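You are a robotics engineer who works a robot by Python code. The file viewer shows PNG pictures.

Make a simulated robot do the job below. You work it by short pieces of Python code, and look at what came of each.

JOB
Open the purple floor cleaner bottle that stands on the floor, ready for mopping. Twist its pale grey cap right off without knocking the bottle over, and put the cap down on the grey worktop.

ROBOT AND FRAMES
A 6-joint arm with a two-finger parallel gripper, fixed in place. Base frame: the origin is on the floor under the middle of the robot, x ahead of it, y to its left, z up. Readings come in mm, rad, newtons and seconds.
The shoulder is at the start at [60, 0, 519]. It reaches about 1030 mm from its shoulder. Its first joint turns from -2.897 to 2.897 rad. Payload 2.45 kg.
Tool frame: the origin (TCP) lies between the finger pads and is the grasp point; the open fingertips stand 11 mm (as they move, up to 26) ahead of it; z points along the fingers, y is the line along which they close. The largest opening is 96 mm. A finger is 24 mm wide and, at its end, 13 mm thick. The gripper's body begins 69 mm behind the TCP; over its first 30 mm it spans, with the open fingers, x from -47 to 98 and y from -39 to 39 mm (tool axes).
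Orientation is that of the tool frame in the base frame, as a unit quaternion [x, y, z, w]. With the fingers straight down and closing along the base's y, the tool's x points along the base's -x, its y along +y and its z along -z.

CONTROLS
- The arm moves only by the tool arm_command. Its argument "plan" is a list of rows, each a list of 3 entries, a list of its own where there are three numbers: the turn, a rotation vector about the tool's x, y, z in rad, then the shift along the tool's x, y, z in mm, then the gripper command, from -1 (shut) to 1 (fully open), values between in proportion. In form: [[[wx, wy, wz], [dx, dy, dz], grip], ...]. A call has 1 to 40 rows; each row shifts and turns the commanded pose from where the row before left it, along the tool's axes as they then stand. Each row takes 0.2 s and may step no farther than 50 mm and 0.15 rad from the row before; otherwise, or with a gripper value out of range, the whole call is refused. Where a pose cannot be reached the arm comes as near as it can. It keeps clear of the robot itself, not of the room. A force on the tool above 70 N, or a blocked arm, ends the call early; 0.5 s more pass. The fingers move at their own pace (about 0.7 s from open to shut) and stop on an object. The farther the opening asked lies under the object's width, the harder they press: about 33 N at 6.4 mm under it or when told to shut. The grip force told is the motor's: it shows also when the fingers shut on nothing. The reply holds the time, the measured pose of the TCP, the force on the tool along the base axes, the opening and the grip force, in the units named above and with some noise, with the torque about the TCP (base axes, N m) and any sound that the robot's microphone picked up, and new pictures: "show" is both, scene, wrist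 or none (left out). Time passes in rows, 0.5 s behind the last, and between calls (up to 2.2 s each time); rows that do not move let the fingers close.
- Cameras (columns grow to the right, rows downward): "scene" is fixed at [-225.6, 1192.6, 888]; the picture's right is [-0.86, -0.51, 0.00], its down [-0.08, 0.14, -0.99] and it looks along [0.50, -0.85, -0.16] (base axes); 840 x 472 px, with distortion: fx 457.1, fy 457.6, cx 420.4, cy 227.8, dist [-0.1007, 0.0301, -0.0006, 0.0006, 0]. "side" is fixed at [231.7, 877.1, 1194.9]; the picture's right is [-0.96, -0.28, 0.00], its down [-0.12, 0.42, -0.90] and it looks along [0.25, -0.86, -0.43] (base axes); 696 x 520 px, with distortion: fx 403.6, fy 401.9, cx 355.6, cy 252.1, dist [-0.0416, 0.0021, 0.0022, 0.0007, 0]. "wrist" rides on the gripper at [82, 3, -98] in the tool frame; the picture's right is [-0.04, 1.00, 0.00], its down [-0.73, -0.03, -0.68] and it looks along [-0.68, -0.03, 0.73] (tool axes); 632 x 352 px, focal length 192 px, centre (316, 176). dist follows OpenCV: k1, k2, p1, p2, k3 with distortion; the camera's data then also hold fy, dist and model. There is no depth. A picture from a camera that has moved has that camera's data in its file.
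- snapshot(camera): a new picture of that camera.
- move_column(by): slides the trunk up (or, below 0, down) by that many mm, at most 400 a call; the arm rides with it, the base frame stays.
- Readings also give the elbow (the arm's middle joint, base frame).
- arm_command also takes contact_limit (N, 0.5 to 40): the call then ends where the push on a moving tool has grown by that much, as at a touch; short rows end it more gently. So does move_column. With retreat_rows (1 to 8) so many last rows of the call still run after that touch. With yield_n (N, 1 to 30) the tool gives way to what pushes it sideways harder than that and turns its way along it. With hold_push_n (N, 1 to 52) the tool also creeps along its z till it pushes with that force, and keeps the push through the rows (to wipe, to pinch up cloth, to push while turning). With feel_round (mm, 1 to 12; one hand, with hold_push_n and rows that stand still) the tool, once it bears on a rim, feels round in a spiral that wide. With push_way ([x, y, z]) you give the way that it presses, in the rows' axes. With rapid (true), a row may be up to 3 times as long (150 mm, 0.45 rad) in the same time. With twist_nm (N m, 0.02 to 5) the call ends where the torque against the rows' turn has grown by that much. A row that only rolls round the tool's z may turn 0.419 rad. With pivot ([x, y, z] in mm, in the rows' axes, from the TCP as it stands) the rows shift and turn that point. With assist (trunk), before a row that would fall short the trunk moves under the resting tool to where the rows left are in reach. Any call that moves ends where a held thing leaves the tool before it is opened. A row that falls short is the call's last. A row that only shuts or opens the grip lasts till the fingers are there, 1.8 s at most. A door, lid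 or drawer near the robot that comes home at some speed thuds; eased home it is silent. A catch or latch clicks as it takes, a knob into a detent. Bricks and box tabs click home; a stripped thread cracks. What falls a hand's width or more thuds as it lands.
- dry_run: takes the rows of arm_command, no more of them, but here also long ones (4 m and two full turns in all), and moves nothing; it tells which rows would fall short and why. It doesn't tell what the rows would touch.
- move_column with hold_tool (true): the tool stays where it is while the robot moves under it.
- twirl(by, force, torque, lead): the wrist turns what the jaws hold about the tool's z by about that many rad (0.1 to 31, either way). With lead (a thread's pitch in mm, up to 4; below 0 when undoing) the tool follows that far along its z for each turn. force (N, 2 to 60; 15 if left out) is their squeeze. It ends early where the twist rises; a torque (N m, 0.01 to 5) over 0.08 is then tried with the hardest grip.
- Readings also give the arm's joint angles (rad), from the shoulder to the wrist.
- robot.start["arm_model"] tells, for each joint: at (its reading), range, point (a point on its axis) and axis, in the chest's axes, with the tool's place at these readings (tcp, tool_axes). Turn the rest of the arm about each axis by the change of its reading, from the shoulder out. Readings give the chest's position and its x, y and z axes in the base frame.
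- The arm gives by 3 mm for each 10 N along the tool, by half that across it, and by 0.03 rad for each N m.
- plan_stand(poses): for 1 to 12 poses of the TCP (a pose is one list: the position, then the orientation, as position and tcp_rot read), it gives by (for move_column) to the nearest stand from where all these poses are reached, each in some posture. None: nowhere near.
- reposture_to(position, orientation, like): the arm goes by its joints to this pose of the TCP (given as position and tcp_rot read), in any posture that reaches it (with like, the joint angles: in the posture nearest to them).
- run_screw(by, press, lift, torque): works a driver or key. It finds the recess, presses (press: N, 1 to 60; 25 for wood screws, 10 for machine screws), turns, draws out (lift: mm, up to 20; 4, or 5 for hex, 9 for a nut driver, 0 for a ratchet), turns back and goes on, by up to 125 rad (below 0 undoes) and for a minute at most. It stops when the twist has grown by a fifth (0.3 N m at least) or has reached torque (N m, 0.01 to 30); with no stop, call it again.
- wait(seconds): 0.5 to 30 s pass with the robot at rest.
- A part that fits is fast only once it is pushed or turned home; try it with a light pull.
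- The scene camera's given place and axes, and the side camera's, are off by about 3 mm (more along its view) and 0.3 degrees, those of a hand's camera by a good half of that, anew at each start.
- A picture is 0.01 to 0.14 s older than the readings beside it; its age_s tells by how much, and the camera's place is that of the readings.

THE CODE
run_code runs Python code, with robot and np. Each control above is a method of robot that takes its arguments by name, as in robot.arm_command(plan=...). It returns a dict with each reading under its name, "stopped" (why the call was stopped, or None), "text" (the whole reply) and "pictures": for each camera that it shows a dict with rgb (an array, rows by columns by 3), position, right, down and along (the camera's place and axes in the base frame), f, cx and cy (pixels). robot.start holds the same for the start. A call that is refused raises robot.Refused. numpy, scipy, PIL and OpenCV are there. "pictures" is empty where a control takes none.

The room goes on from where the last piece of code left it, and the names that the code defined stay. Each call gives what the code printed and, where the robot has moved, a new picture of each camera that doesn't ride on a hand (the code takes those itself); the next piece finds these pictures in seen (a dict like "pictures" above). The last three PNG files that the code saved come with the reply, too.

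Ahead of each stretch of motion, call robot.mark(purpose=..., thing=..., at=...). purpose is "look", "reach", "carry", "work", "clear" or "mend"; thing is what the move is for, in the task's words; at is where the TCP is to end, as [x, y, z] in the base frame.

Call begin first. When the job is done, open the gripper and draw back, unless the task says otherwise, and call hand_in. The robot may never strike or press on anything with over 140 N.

Request:
begin()

```text
The code runs in /workdir/runs/start0.
clock: 0.0
position: [488.1, 38.6, 847.4]
tcp_rot: [0.0, 1.0, 0.0, 0.0]
force: [0.3, -0.5, 0.8]
moment: [0.0, 0.03, 0.0]
grip_width: 95.9
grip_force: 0.0
joint angles: [-0.091, 0.07, 0.0, 1.241, 0.0, 1.833, 0.091]
elbow: [127.9, 7.4, 931.3]
trunk travel left (down, up): [-54.0, 96.0]
chest position: [-0.7, 0.2, 518.8]
chest axes: [[1.0, 0.0, -0.0001], [0.0, 1.0, -0.0001], [0.0001, 0.0001, 1.0]]
at 0 s; pictures: scene, side
```

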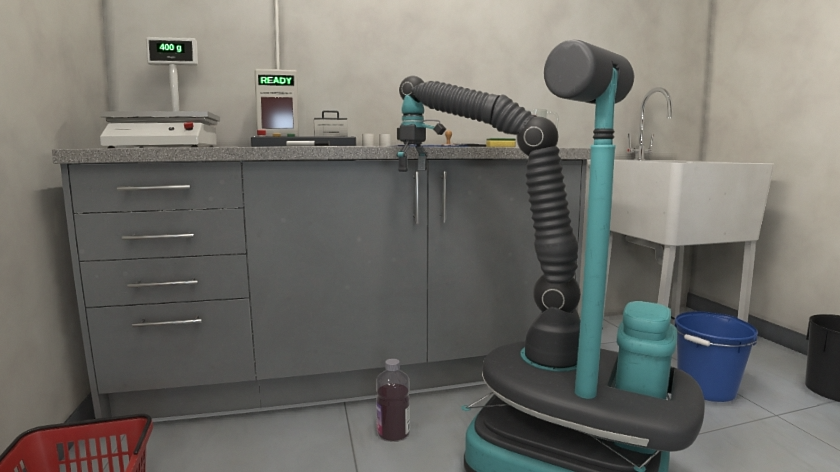

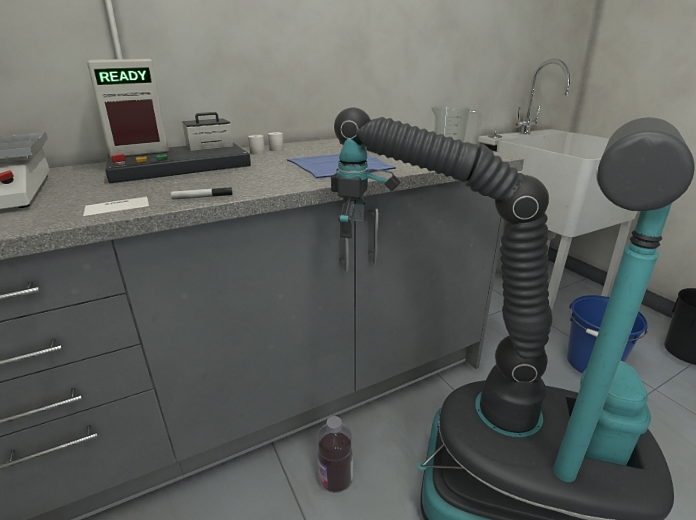

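```python
import json
from PIL import Image
s=robot.start
for k,v in s.items():
    if k!='pictures': print(k, v)
for c,p in s['pictures'].items():
    print(c,{k:v for k,v in p.items() if k!='rgb'})
def crop(p,box,sc,name):
    im=Image.fromarray(p['rgb'] if isinstance(p,dict) else p).crop(box)
    im=im.resize((im.width*sc,im.height*sc),Image.BICUBIC); im.save(name)
crop(s['pictures']['scene'],(350,345,440,455),8,'a.png')
crop(s['pictures']['side'],(290,400,380,505),8,'b.png')
w=robot.snapshot(camera='wrist')
print(w.keys())
p=w['pictures']['wrist'];print({k:v for k,v in p.items() if k!='rgb'})
crop(p,(0,0,632,352),2,'c.png')
```

```text
stopped None
text clock: 0.0
position: [488.1, 38.6, 847.4]
tcp_rot: [0.0, 1.0, 0.0, 0.0]
force: [0.3, -0.5, 0.8]
moment: [0.0, 0.03, 0.0]
grip_width: 95.9
grip_force: 0.0
joint angles: [-0.091, 0.07, 0.0, 1.241, 0.0, 1.833, 0.091]
elbow: [127.9, 7.4, 931.3]
trunk travel left (down, up): [-54.0, 96.0]
chest position: [-0.7, 0.2, 518.8]
chest axes: [[1.0, 0.0, -0.0001], [0.0, 1.0, -0.0001], [0.0001, 0.0001, 1.0]]
clock 0.0
position [488.1, 38.6, 847.4]
tcp_rot [0.0, 1.0, 0.0, 0.0]
force [0.3, -0.5, 0.8]
moment [0.0, 0.03, 0.0]
grip_width 95.9
grip_force 0.0
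joint angles [-0.091, 0.07, 0.0, 1.241, 0.0, 1.833, 0.091]
elbow [127.9, 7.4, 931.3]
trunk travel left (down, up) [-54.0, 96.0]
chest position [-0.7, 0.2, 518.8]
chest axes [[1.0, 0.0, -0.0001], [0.0, 1.0, -0.0001], [0.0001, 0.0001, 1.0]]
arm_model {'at': [-0.09111, 0.06929, 0.0, 1.24058, -0.00017, 1.8319, 0.09093], 'range': [[-2.86234, 2.86234], [-1.46608, 2.05949], [0.0, 0.0], [0.03491, 2.56563], [-2.86234, 2.86234], [-2.00713, 2.00713], [-3.00197, 3.00197]], 'point': [[60.0, 0.0, -174.9], [60.0, 0.0, 0.1], [68.6, 0.7, 124.6], [128.4, 6.2, 412.3], [236.3, 16.0, 482.7], [487.6, 39.0, 550.1], [487.6, 38.9, 480.1]], 'axis': [[0.0001, 0.0001, -1.0], [-0.0909, 0.9959, 0.0001], [0.0, 0.0, 0.0], [-0.0909, 0.9959, 0.0001], [0.9621, 0.0878, 0.2581], [-0.0909, 0.9959, 0.0], [0.0, 0.0, -1.0]], 'slides': [False, False, False, False, False, False, False], 'tcp': [487.6, 38.9, 328.5], 'tool_axes': [[-1.0, 0.0, 0.0], [0.0, 1.0, 0.0], [0.0, 0.0, -1.0]]}
scene {'position': array([-225.6, 1192.6,  888. ]), 'right': array([-0.8596, -0.5109,  0.    ]), 'down': array([-0.0823,  0.1384, -0.987 ]), 'along': array([ 0.5043, -0.8484, -0.161 ]), 'f': 457.1, 'cx': 420.4, 'cy': 227.8, 'fy': 457.6, 'dist': array([-0.1007,  0.0301, -0.0006,  0.0006,  0.    ]), 'model': 'radial', 'age_s': 0.1}
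wrist {'position': array([406. ,  41.3, 945.8]), 'right': array([4.080e-02, 9.992e-01, 2.000e-04]), 'down': array([ 0.7343, -0.0301,  0.6781]), 'along': array([ 0.6776, -0.0275, -0.7349]), 'f': 191.8, 'cx': 316.0, 'cy': 176.0, 'age_s': 0.019}
side {'position': array([ 231.7,  877.1, 1194.9]), 'right': array([-0.9595, -0.2818,  0.    ]), 'down': array([-0.1225,  0.4173, -0.9005]), 'along': array([ 0.2537, -0.864 , -0.4349]), 'f': 403.6, 'cx': 355.6, 'cy': 252.1, 'fy': 401.9, 'dist': array([-0.0416,  0.0021,  0.0022,  0.0007,  0.    ]), 'model': 'radial', 'age_s': 0.105}
dict_keys(['stopped', 'text', 'taken', 'pictures'])
{'position': array([406. ,  41.3, 945.8]), 'right': array([4.080e-02, 9.992e-01, 2.000e-04]), 'down': array([ 0.7343, -0.0301,  0.6781]), 'along': array([ 0.6776, -0.0275, -0.7349]), 'f': 191.8, 'cx': 316.0, 'cy': 176.0, 'age_s': 0.019}
at 0 s; pictures: a.png, b.png, c.png
```

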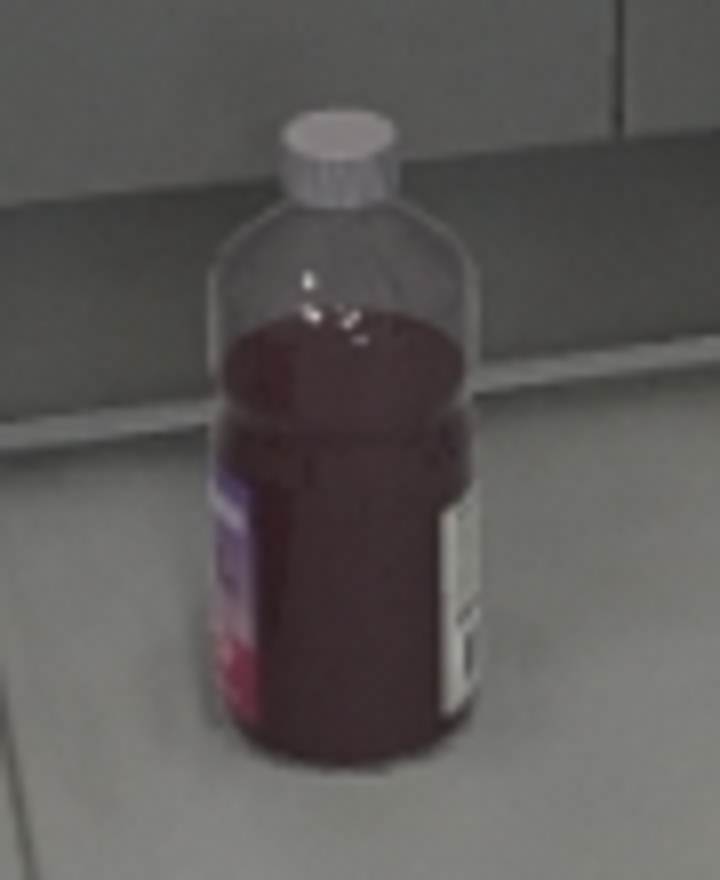

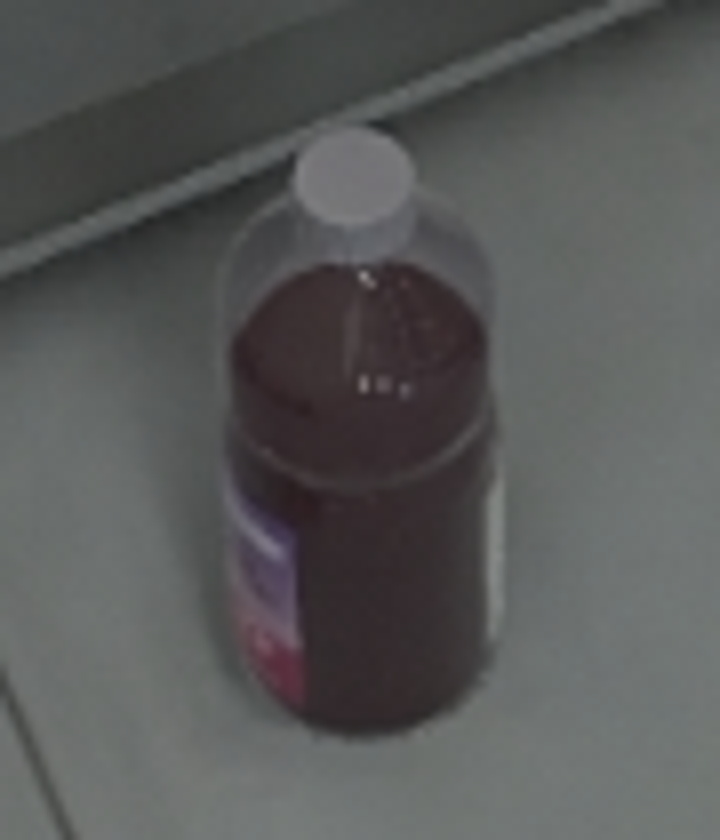

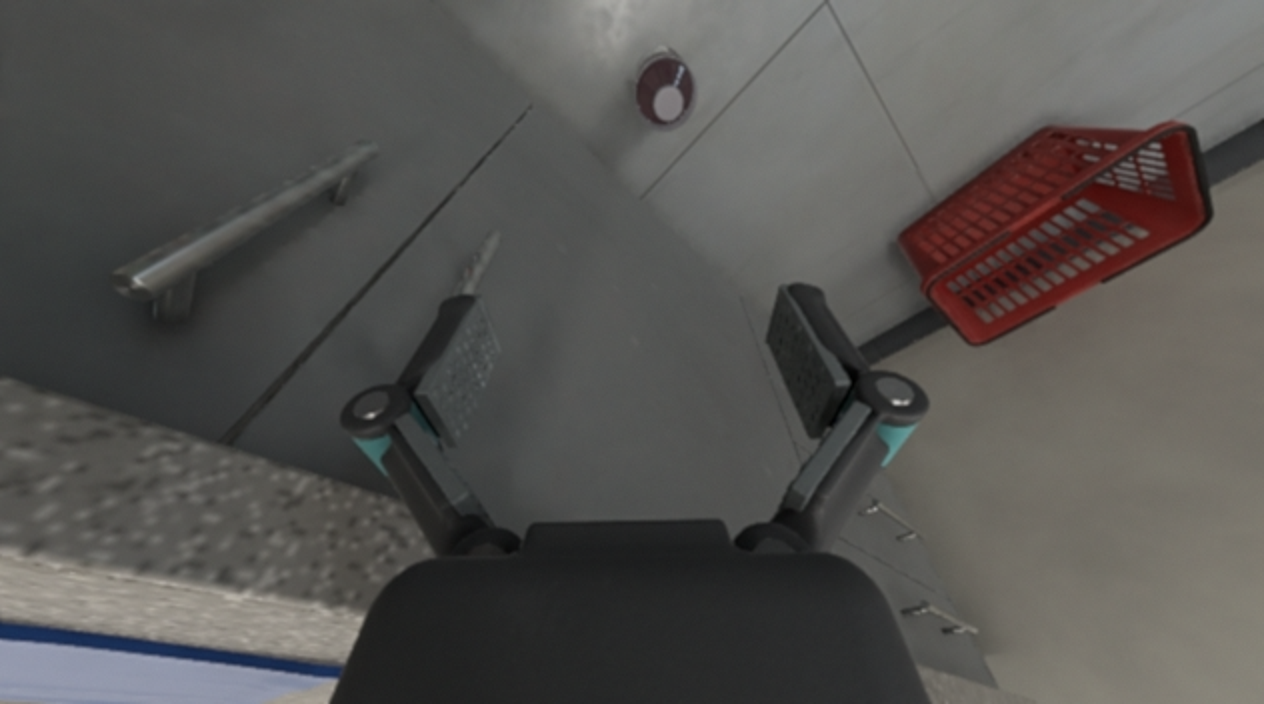

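```python
import cv2
from scipy.spatial.transform import Rotation as Rot
def Km(p): return np.array([[p['f'],0,p['cx']],[0,p.get('fy',p['f']),p['cy']],[0,0,1.]])
def Rm(p): return np.array([p['right'],p['down'],p['along']])
def ray(p,u,v):
    x=cv2.undistortPoints(np.array([[[u,v]]],float),Km(p),np.array(p.get('dist',np.zeros(5)),float)).ravel()
    d=Rm(p).T@np.array([x[0],x[1],1]); return np.array(p['position'],float),d/np.linalg.norm(d)
def proj(p,X):
    X=np.atleast_2d(np.array(X,float)); c=(X-p['position'])@Rm(p).T
    return cv2.projectPoints(c,np.zeros(3),np.zeros(3),Km(p),np.array(p.get('dist',np.zeros(5)),float))[0].reshape(-1,2)
def tri(*rs):
    A=np.zeros((3,3));b=np.zeros(3)
    for o,d in rs:
        M=np.eye(3)-np.outer(d,d);A+=M;b+=M@o
    X=np.linalg.solve(A,b)
    return X.round(1),[round(float(np.linalg.norm(np.cross(X-o,d))),1) for o,d in rs]
def onz(p,u,v,z):
    o,d=ray(p,u,v);return (o+d*(z-o[2])/d[2]).round(1)
S=s['pictures']['scene'];D=s['pictures']['side'];W=w['pictures']['wrist']
rs=[ray(S,350+340/8-.5,345+134/8-.5),ray(D,290+354/8-.5,400+176/8-.5),ray(W,668/2-.5,103/2-.5)]
print(tri(*rs),tri(*rs[:2]))
print('floor front', onz(S,350+350/8,345+768/8,0), onz(D,290+365/8,400+737/8,0))
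crop(S,(230,60,630,240),3,'a.png')
crop(D,(130,80,530,300),3,'b.png')
```

```text
(array([528.5,  93.1, 246. ]), [3.4, 2.5, 2.9]) (array([525. , 102.1, 253.2]), [0.2, 0.2])
floor front [500.7 135.3   0. ] [510.1 147.3   0. ]
at 0 s; pictures: a.png, b.png
```

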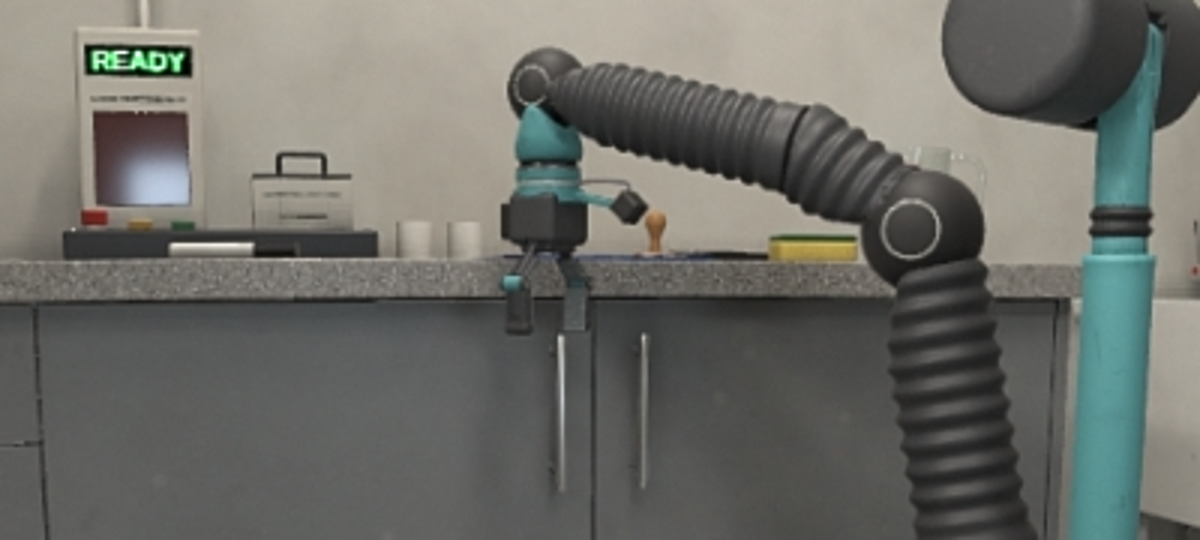

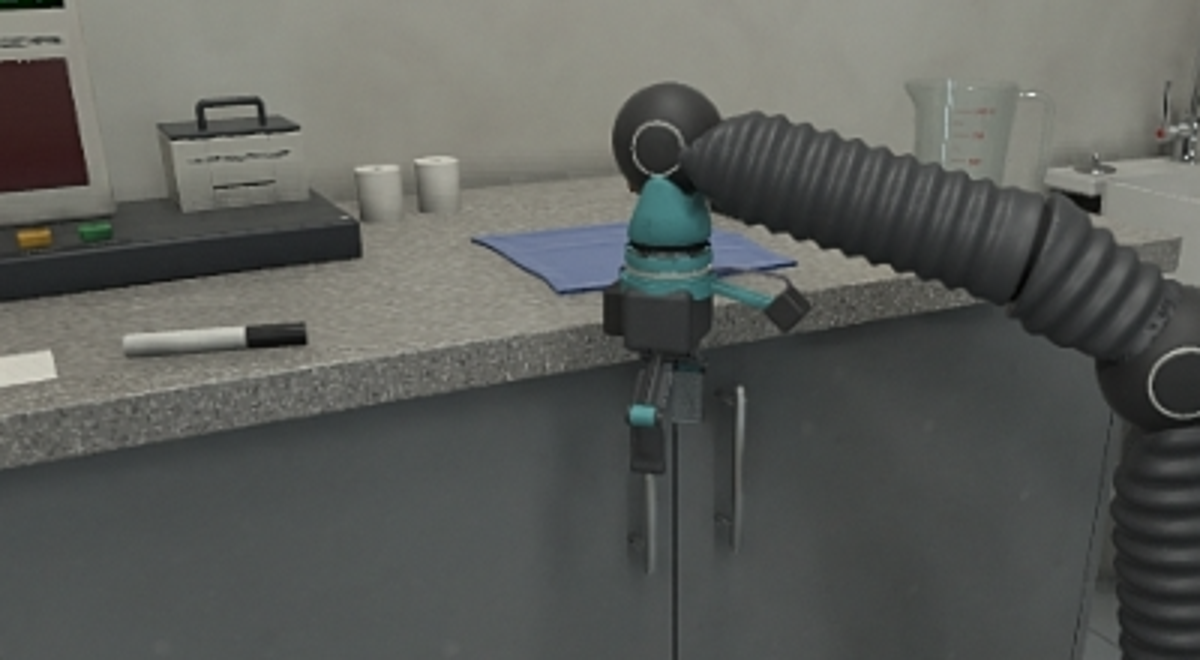

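```python
def s3(x,y): return ray(S,230+x/3-.5,60+y/3-.5)
def d3(x,y): return ray(D,130+x/3-.5,80+y/3-.5)
def w2(x,y): return ray(W,x/2-.5,y/2-.5)
print('marker L',tri(s3(170,249),d3(125,346)))
print('marker mid',tri(s3(254,249),d3(246,337)))
print('cup1 top',tri(s3(414,221),d3(378,168)))
print('cup2 top',tri(s3(464,222),d3(437,158)))
print('handle R top',tri(s3(644,334),d3(741,388),w2(128,287)))
print('handle R bot',tri(s3(644,487),d3(738,552),w2(372,146)))
print('handle L bot',tri(s3(561,491),d3(651,573),w2(497,232)))
print('tray corner',tri(s3(378,257),d3(361,256)))
print('door gap bottom',tri(ray(S,427,363),ray(D,355.5,392),w2(531,104)))
print('drawer gap top',tri(ray(S,242,162),ray(D,113,240)))
for z in (880,890,900,910):
    print(z,'edge',[onz(D,130+x/3,80+y/3,z) for x,y in [(0,415),(300,369),(600,322),(900,278)]], [onz(W,x/2,y/2,z) for x,y in [(0,553),(360,612)]])
    print(' cloth',[onz(D,130+x/3,80+y/3,z) for x,y in [(472,240),(560,292),(795,263)]])
```

```text
marker L (array([867.7, 172.3, 923.8]), [1.2, 1.2])
marker mid (array([794.3, 125.3, 922.9]), [0.4, 0.4])
cup1 top (array([ 926.1, -323.3,  970.1]), [0.3, 0.3])
cup2 top (array([ 890.2, -391.7,  970.9]), [1.5, 1.5])
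handle R top (array([ 470.9, -133.1,  830.4]), [1.9, 5.1, 3.8])
handle R bot (array([ 470.4, -134.7,  661.4]), [2.7, 4.4, 2.3])
handle L bot (array([536.5, -68.6, 660.8]), [2.9, 2.7, 2.1])
tray corner (array([ 853.3, -151.3,  917.9]), [1.2, 1.2])
door gap bottom (array([ 535.8, -142.8,  138.5]), [5.5, 7.3, 3.8])
drawer gap top (array([915. , 307.1, 865.9]), [0.4, 0.4])
880 edge [array([944.2, 225.2, 880. ]), array([784.8,  73.3, 880. ]), array([ 595.6, -116.8,  880. ]), array([ 355.3, -351.1,  880. ])] [array([ 578.4, -251.3,  880. ]), array([ 679.9, -139.4,  880. ])]
 cloth [array([ 847.9, -386.1,  880. ]), array([ 667.7, -202.3,  880. ]), array([ 470.2, -381.8,  880. ])]
890 edge [array([921.6, 245.9, 890. ]), array([767.2,  98.8, 890. ]), array([584.1, -85.2, 890. ]), array([ 351.4, -312.1,  890. ])] [array([ 552.2, -206.8,  890. ]), array([ 638.2, -111.9,  890. ])]
 cloth [array([ 828.4, -346. ,  890. ]), array([ 653.8, -168.1,  890. ]), array([ 462.7, -341.8,  890. ])]
900 edge [array([898.9, 266.6, 900. ]), array([749.7, 124.3, 900. ]), array([572.5, -53.7, 900. ]), array([ 347.5, -273.1,  900. ])] [array([ 526. , -162.4,  900. ]), array([596.6, -84.5, 900. ])]
 cloth [array([ 808.8, -305.9,  900. ]), array([ 640. , -133.8,  900. ]), array([ 455.1, -301.8,  900. ])]
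910 edge [array([876.3, 287.3, 910. ]), array([732.1, 149.8, 910. ]), array([561. , -22.1, 910. ]), array([ 343.5, -234.1,  910. ])] [array([ 499.8, -117.9,  910. ]), array([555., -57., 910.])]
 cloth [array([ 789.2, -265.8,  910. ]), array([626.1, -99.5, 910. ]), array([ 447.5, -261.8,  910. ])]
at 0 s; pictures: none, as the robot has not moved
```

```python
from scipy.interpolate import CubicSpline
R0=Rot.from_quat([0,1,0,0])
def Ry(yaw): return Rot.from_rotvec([0,0,yaw])*R0   # yaw about base z (ccw from above)
def rows_from(poses,grips):
    rows=[]
    for (p0,r0),(p1,r1),g in zip(poses[:-1],poses[1:],grips):
        rows.append([(r0.inv()*r1).as_rotvec().round(5).tolist(), r0.inv().apply(np.array(p1)-np.array(p0)).round(3).tolist(), float(g)])
    return rows
def ease(n,a=0.25):
    t=(np.arange(n)+.5)/n; v=np.minimum(1,np.minimum(t/a,(1-t)/a)); return np.r_[0,np.cumsum(v)/v.sum()]
def gw(mm): return mm/48-1
def bez(P,t):
    P=np.array(P,float)
    while len(P)>1: P=P[:-1]*(1-t)+P[1:]*t
    return P[0]
def mx(rows): return max(np.linalg.norm(r[0]) for r in rows),max(np.linalg.norm(r[1]) for r in rows)
YAW0=-2.5
n=22;u=ease(n,0.2)
P=[s['position'],(492,85,700),(528,96,520),(528,94,320)]
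poses=[(bez(P,t),Ry(YAW0*t)) for t in u]
rows=rows_from(poses,[1.0]*n)
print(mx(rows))
print(robot.dry_run(plan=rows)['text'])
print(robot.plan_stand(poses=[[528,94,240]+Ry(y).as_quat().tolist() for y in (-2.5,0,2.5)]+[[720,30,930]+Ry(0).as_quat().tolist(),[720,30,990]+Ry(0).as_quat().tolist()])['text'])
```

```text
(np.float64(0.14175), np.float64(33.120323277407785))
every row is in reach
by: None
at 0 s; pictures: scene, side
```

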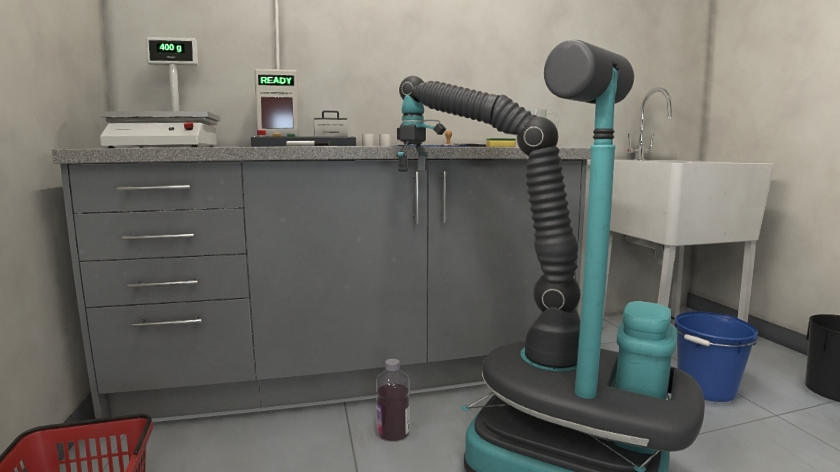

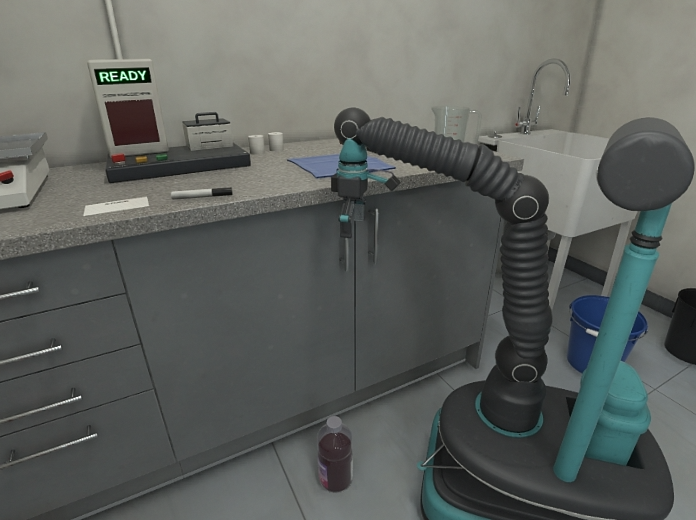

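```python
def ps(*L): return robot.plan_stand(poses=[list(p)+r.as_quat().tolist() for p,r in L])['text']
for y in (-2.5,0,2.5): print(y,ps(([528,94,240],Ry(y))))
for p in [(720,30,930),(680,30,935),(680,30,980),(660,10,940),(660,10,980),(640,0,940),(640,0,980)]:
    print(p,ps((p,Ry(0))))
im=D['rgb'].copy()
im=cv2.resize(im,None,fx=3,fy=3,interpolation=cv2.INTER_CUBIC)
for p in [(720,30,915),(680,30,915),(660,10,915),(640,0,915),(665,-10,915)]:
    q=(proj(D,p)[0]+.5)*3; cv2.circle(im,(int(q[0]),int(q[1])),4,(255,0,0),-1)
Image.fromarray(im[300:800,400:1400]).save('a.png')
```

```text
-2.5 by: 0.0
0 by: 0.0
2.5 by: 0.0
(720, 30, 930) by: None
(680, 30, 935) by: None
(680, 30, 980) by: None
(660, 10, 940) by: None
(660, 10, 980) by: None
(640, 0, 940) by: None
(640, 0, 980) by: None
at 0 s; pictures: scene, side, a.png
```

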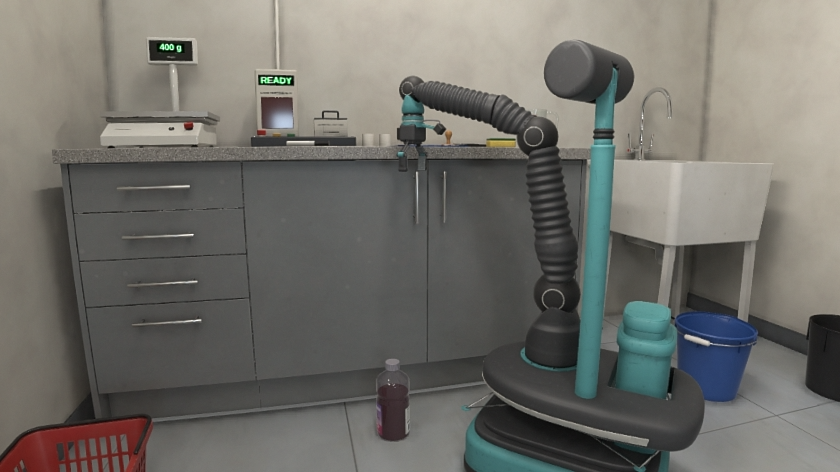

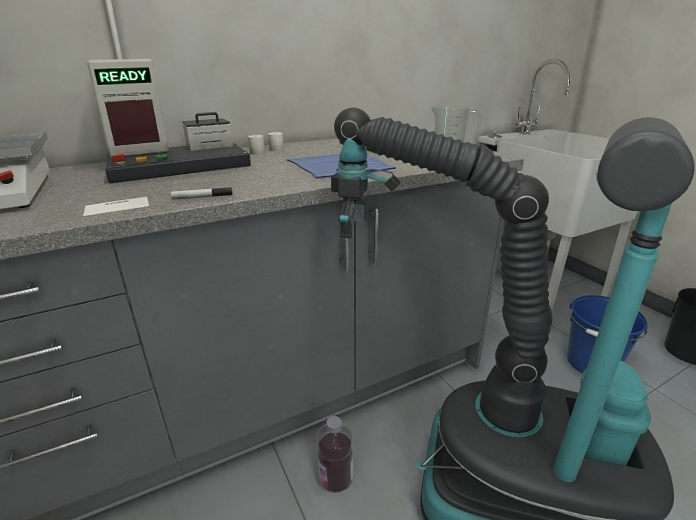

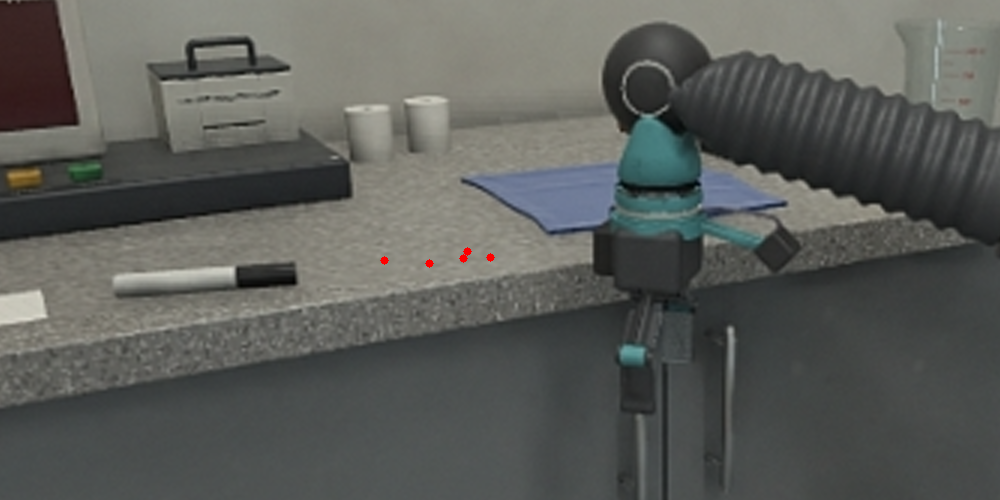

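```python
robot.mark(purpose='reach',thing='pale grey cap',at=[528,94,320])
r=robot.arm_command(plan=rows,show='wrist')
print(r['text'])
W1=robot.snapshot(camera='wrist')['pictures']['wrist']
print({k:v for k,v in W1.items() if k!='rgb'})
crop(W1,(0,0,632,352),2,'c.png')
```

```text
clock: 4.8
position: [527.3, 94.7, 321.1]
tcp_rot: [0.949, 0.315, 0.0, 0.0]
force: [-0.2, 0.4, -0.5]
moment: [-0.01, 0.02, 0.0]
grip_width: 95.9
grip_force: 0.0
joint angles: [-0.199, 0.546, 0.0, 2.07, 0.003, 0.525, 2.697]
elbow: [305.0, 50.1, 851.9]
joints allow a turn about the tool's z of: [0.175, -5.585]
trunk travel left (down, up): [-54.0, 96.0]
chest position: [-0.7, 0.2, 518.8]
chest axes: [[1.0, 0.0, -0.0001], [0.0, 1.0, -0.0001], [0.0001, 0.0001, 1.0]]
{'position': array([595.3, 140.4, 416.8]), 'right': array([ 0.5635, -0.8261, -0.0029]), 'down': array([-0.6052, -0.4152,  0.6793]), 'along': array([-0.5623, -0.381 , -0.7339]), 'f': 191.8, 'cx': 316.0, 'cy': 176.0, 'age_s': 0.037}
at 5 s; pictures: scene, side, c.png
```

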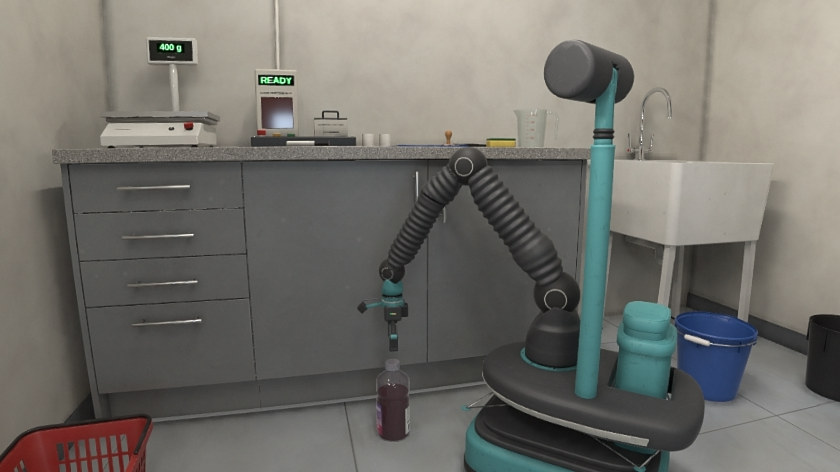

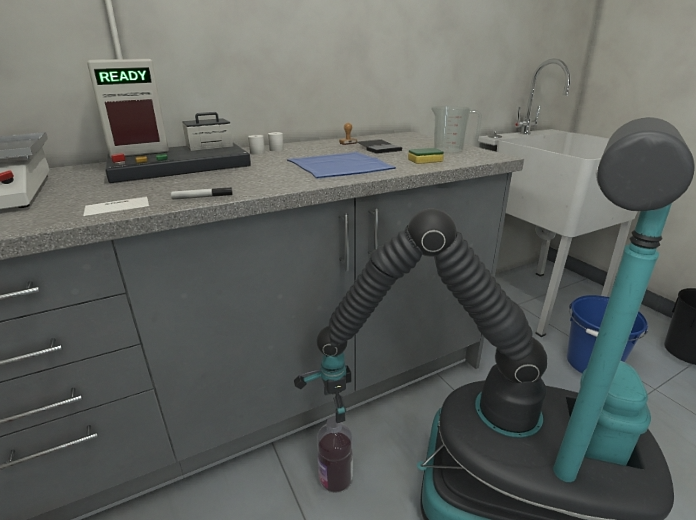

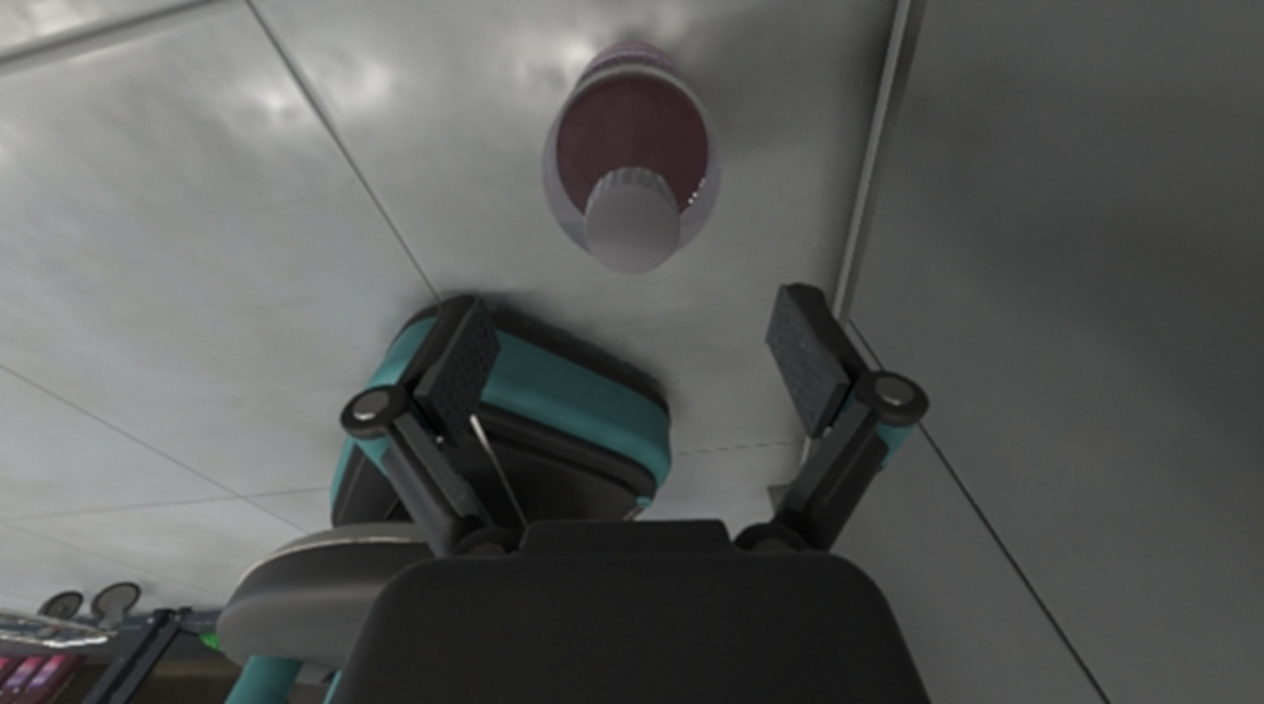

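```python
def avg(cam,n=6):
    L=[robot.snapshot(camera=cam)['pictures'][cam] for _ in range(n)]
    p=dict(L[-1]); p['rgb']=np.mean([l['rgb'] for l in L],0).round().astype(np.uint8)
    for k in ('position','right','down','along'): p[k]=np.mean([l[k] for l in L],0)
    return p
def crop2(p,box,sc,gain=1.6,pts=None):
    a=p['rgb'][box[1]:box[3],box[0]:box[2]].astype(float)
    a=cv2.resize(a,None,fx=sc,fy=sc,interpolation=cv2.INTER_CUBIC)
    a=np.clip((a-30)*gain,0,255).astype(np.uint8).copy()
    if pts is not None:
        for q in proj(p,pts):
            q=(q-np.array(box[:2])+.5)*sc-.5; cv2.circle(a,(int(round(q[0])),int(round(q[1]))),1,(0,255,0),-1)
    return a
W1=avg('wrist');S1=avg('scene');D1=avg('side')
Image.fromarray(crop2(W1,(276,70,356,150),10,2)).save('a.png')
Image.fromarray(crop2(S1,(362,315,422,390),12,2)).save('b.png')
Image.fromarray(crop2(D1,(305,380,370,450),12,2)).save('c.png')
print(W1['position'])
```

```text
[595.3 140.4 416.8]
at 5 s; pictures: a.png, b.png, c.png
```

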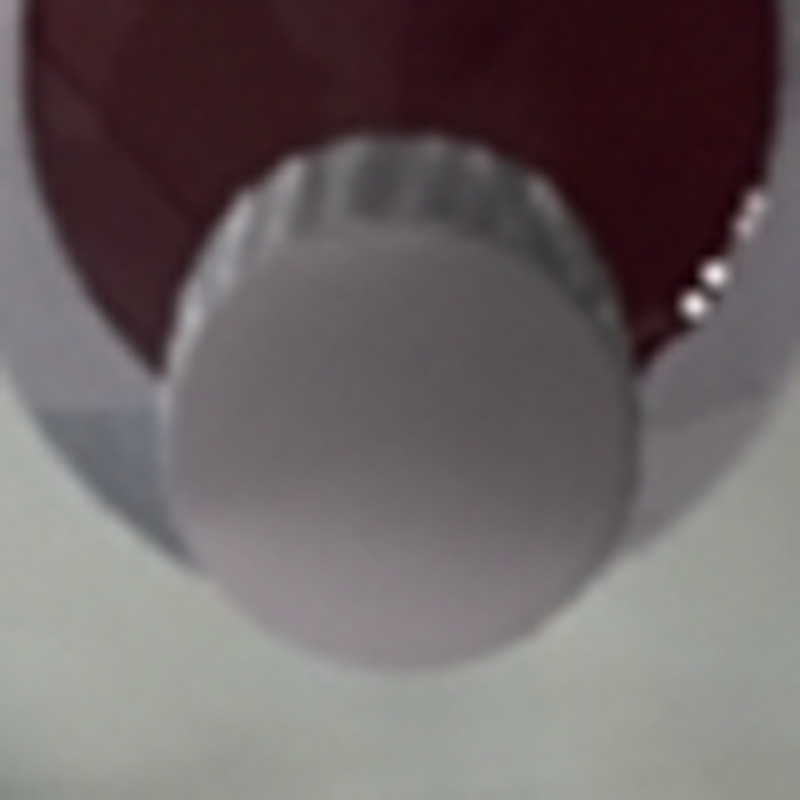

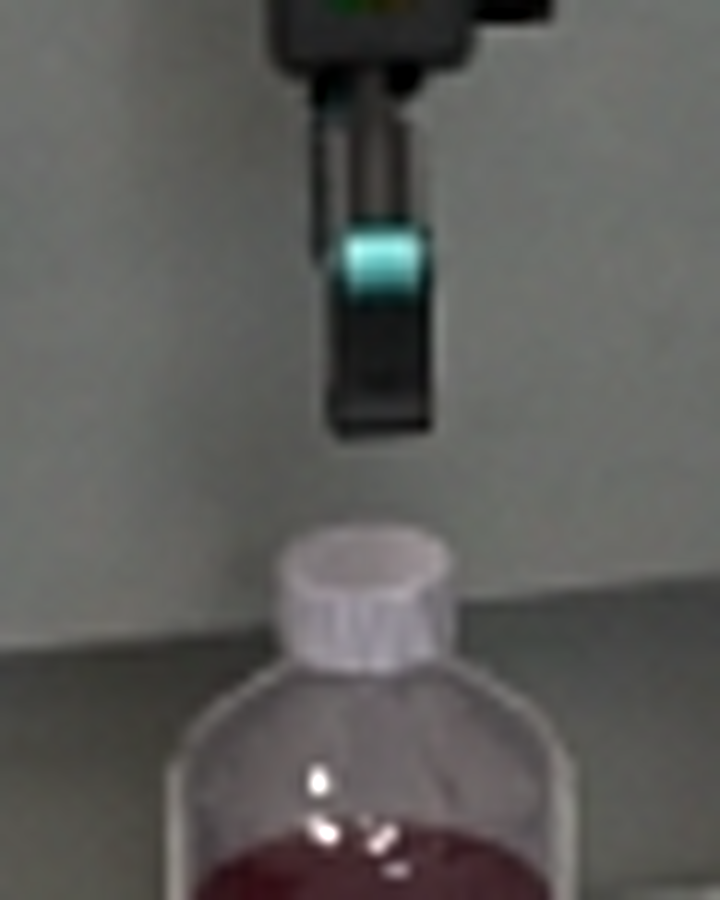

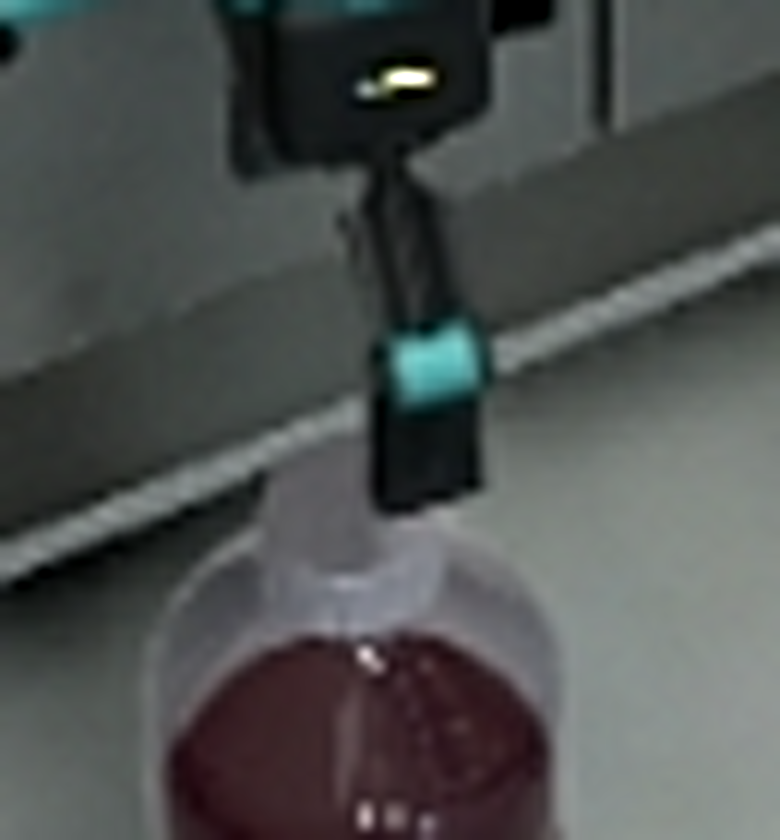

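```python
from scipy.optimize import least_squares
rim=[(168,450),(210,580),(300,650),(400,673),(500,650),(595,580),(638,450),(590,315),(500,245),(400,224),(290,250),(210,320)]
rim=[(276+x/10-.5,70+y/10-.5) for x,y in rim]
def circ(P):
    P=np.array(P)[:,:2]; f=least_squares(lambda c:np.linalg.norm(P-c[:2],axis=1)-c[2],[*P.mean(0),20]); return f.x.round(1),f.fun.std().round(2)
for z in (242,246,250,254): print(z,circ([onz(W1,*q,z) for q in rim]), onz(S1,362+365/12-.5,315+560/12-.5,z), onz(D,290+354/8-.5,400+176/8-.5,z), onz(W,668/2-.5,103/2-.5,z))
def tool2base(r,X): return np.array(r['position'])+Rot.from_quat(r['tcp_rot']).apply(X)
def ring(c,R,z,n=40): return [[c[0]+R*np.cos(a),c[1]+R*np.sin(a),z] for a in np.linspace(0,2*np.pi,n,endpoint=False)]
tips=tool2base(r,[[x,y,11] for x in np.linspace(-12,12,9) for y in (-48,48,-61,61)])
c,_=circ([onz(W1,*q,248) for q in rim])
pts=np.vstack([tips,ring(c,c[2],248),ring(c,c[2],226)])
Image.fromarray(crop2(W1,(196,60,436,220),5,2,pts)).save('a.png')
Image.fromarray(np.hstack([crop2(S1,(362,315,422,385),12,2,pts),crop2(D1,(305,380,370,450),12,2,pts)])).save('b.png')
```

```text
242 (array([526.1,  94.1,  22.6]), np.float64(0.11)) [538.9  82.8 242. ] [528.4  92.8 242. ] [527.3  91.1 242. ]
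246 (array([527.7,  95.2,  22.1]), np.float64(0.11)) [534.1  89.7 246. ] [527.2  96.1 246. ] [526.6  90.8 246. ]
250 (array([529.2,  96.2,  21.6]), np.float64(0.12)) [529.4  96.5 250. ] [525.9  99.4 250. ] [525.9  90.5 250. ]
254 (array([530.8,  97.3,  21.1]), np.float64(0.11)) [524.7 103.4 254. ] [524.7 102.6 254. ] [525.2  90.3 254. ]
at 5 s; pictures: a.png, b.png
```

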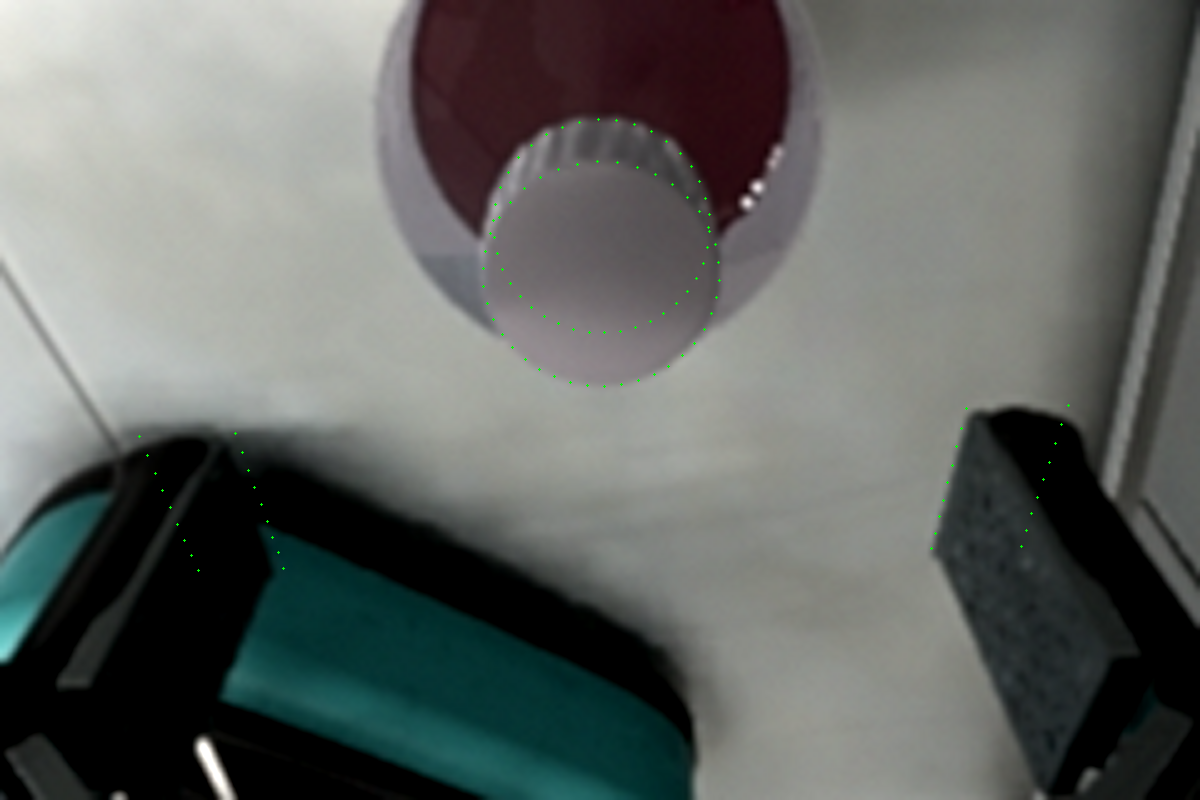

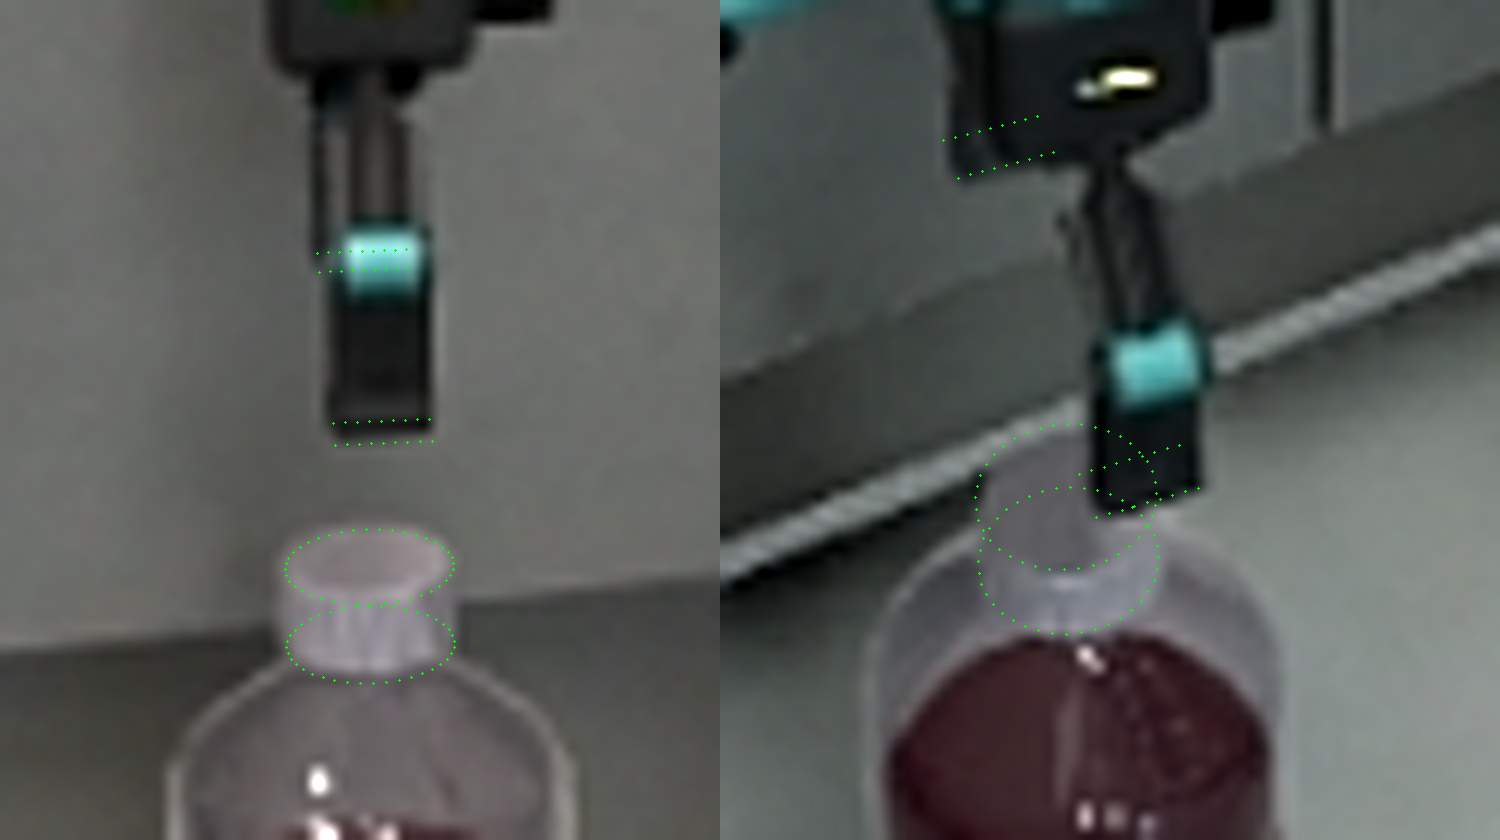

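```python
def cur(r): return np.array(r['position'],float),Rot.from_quat(r['tcp_rot'])
def line(p0,r0,p1,r1,n,g0,g1,a=0.3):
    u=ease(n,a); dv=(r0.inv()*r1).as_rotvec()
    poses=[(np.array(p0)+(np.array(p1)-np.array(p0))*t,r0*Rot.from_rotvec(dv*t)) for t in u]
    return rows_from(poses,[g0+(g1-g0)*t for t in u[1:]])
C=np.array([528.7,95.3,254])
robot.mark(purpose='reach',thing='pale grey cap',at=C.tolist())
r=robot.arm_command(plan=line(r['position'],Ry(YAW0),C,Ry(YAW0),6,1,gw(58)))
print(r['text'])
W2=avg('wrist');S2=avg('scene');D2=avg('side')
h=r['grip_width']/2
tips=tool2base(r,[[x,y,22] for x in np.linspace(-12,12,9) for y in (-h,h)])
pts=np.vstack([tips,ring(C,22,248),ring(C,22,227)])
Image.fromarray(crop2(W2,(216,100,416,240),6,2,pts)).save('a.png')
Image.fromarray(np.hstack([crop2(S2,(362,335,422,445),8,2,pts),crop2(D2,(305,390,370,500),8,2,pts)])).save('b.png')
```

```text
clock: 6.3
position: [529.4, 93.5, 253.3]
tcp_rot: [0.949, 0.315, -0.003, -0.002]
force: [0.6, -1.5, 0.0]
moment: [0.01, -0.03, 0.03]
grip_width: 57.8
grip_force: 0.1
joint angles: [-0.199, 0.689, 0.0, 2.059, 0.003, 0.4, 2.697]
elbow: [349.6, 58.7, 813.8]
joints allow a turn about the tool's z of: [0.175, -5.585]
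trunk travel left (down, up): [-54.0, 96.0]
chest position: [-0.6, 0.2, 518.8]
chest axes: [[1.0, 0.0, -0.0001], [0.0, 1.0, -0.0001], [0.0001, 0.0001, 1.0]]
at 6 s; pictures: scene, side, a.png, b.png
```

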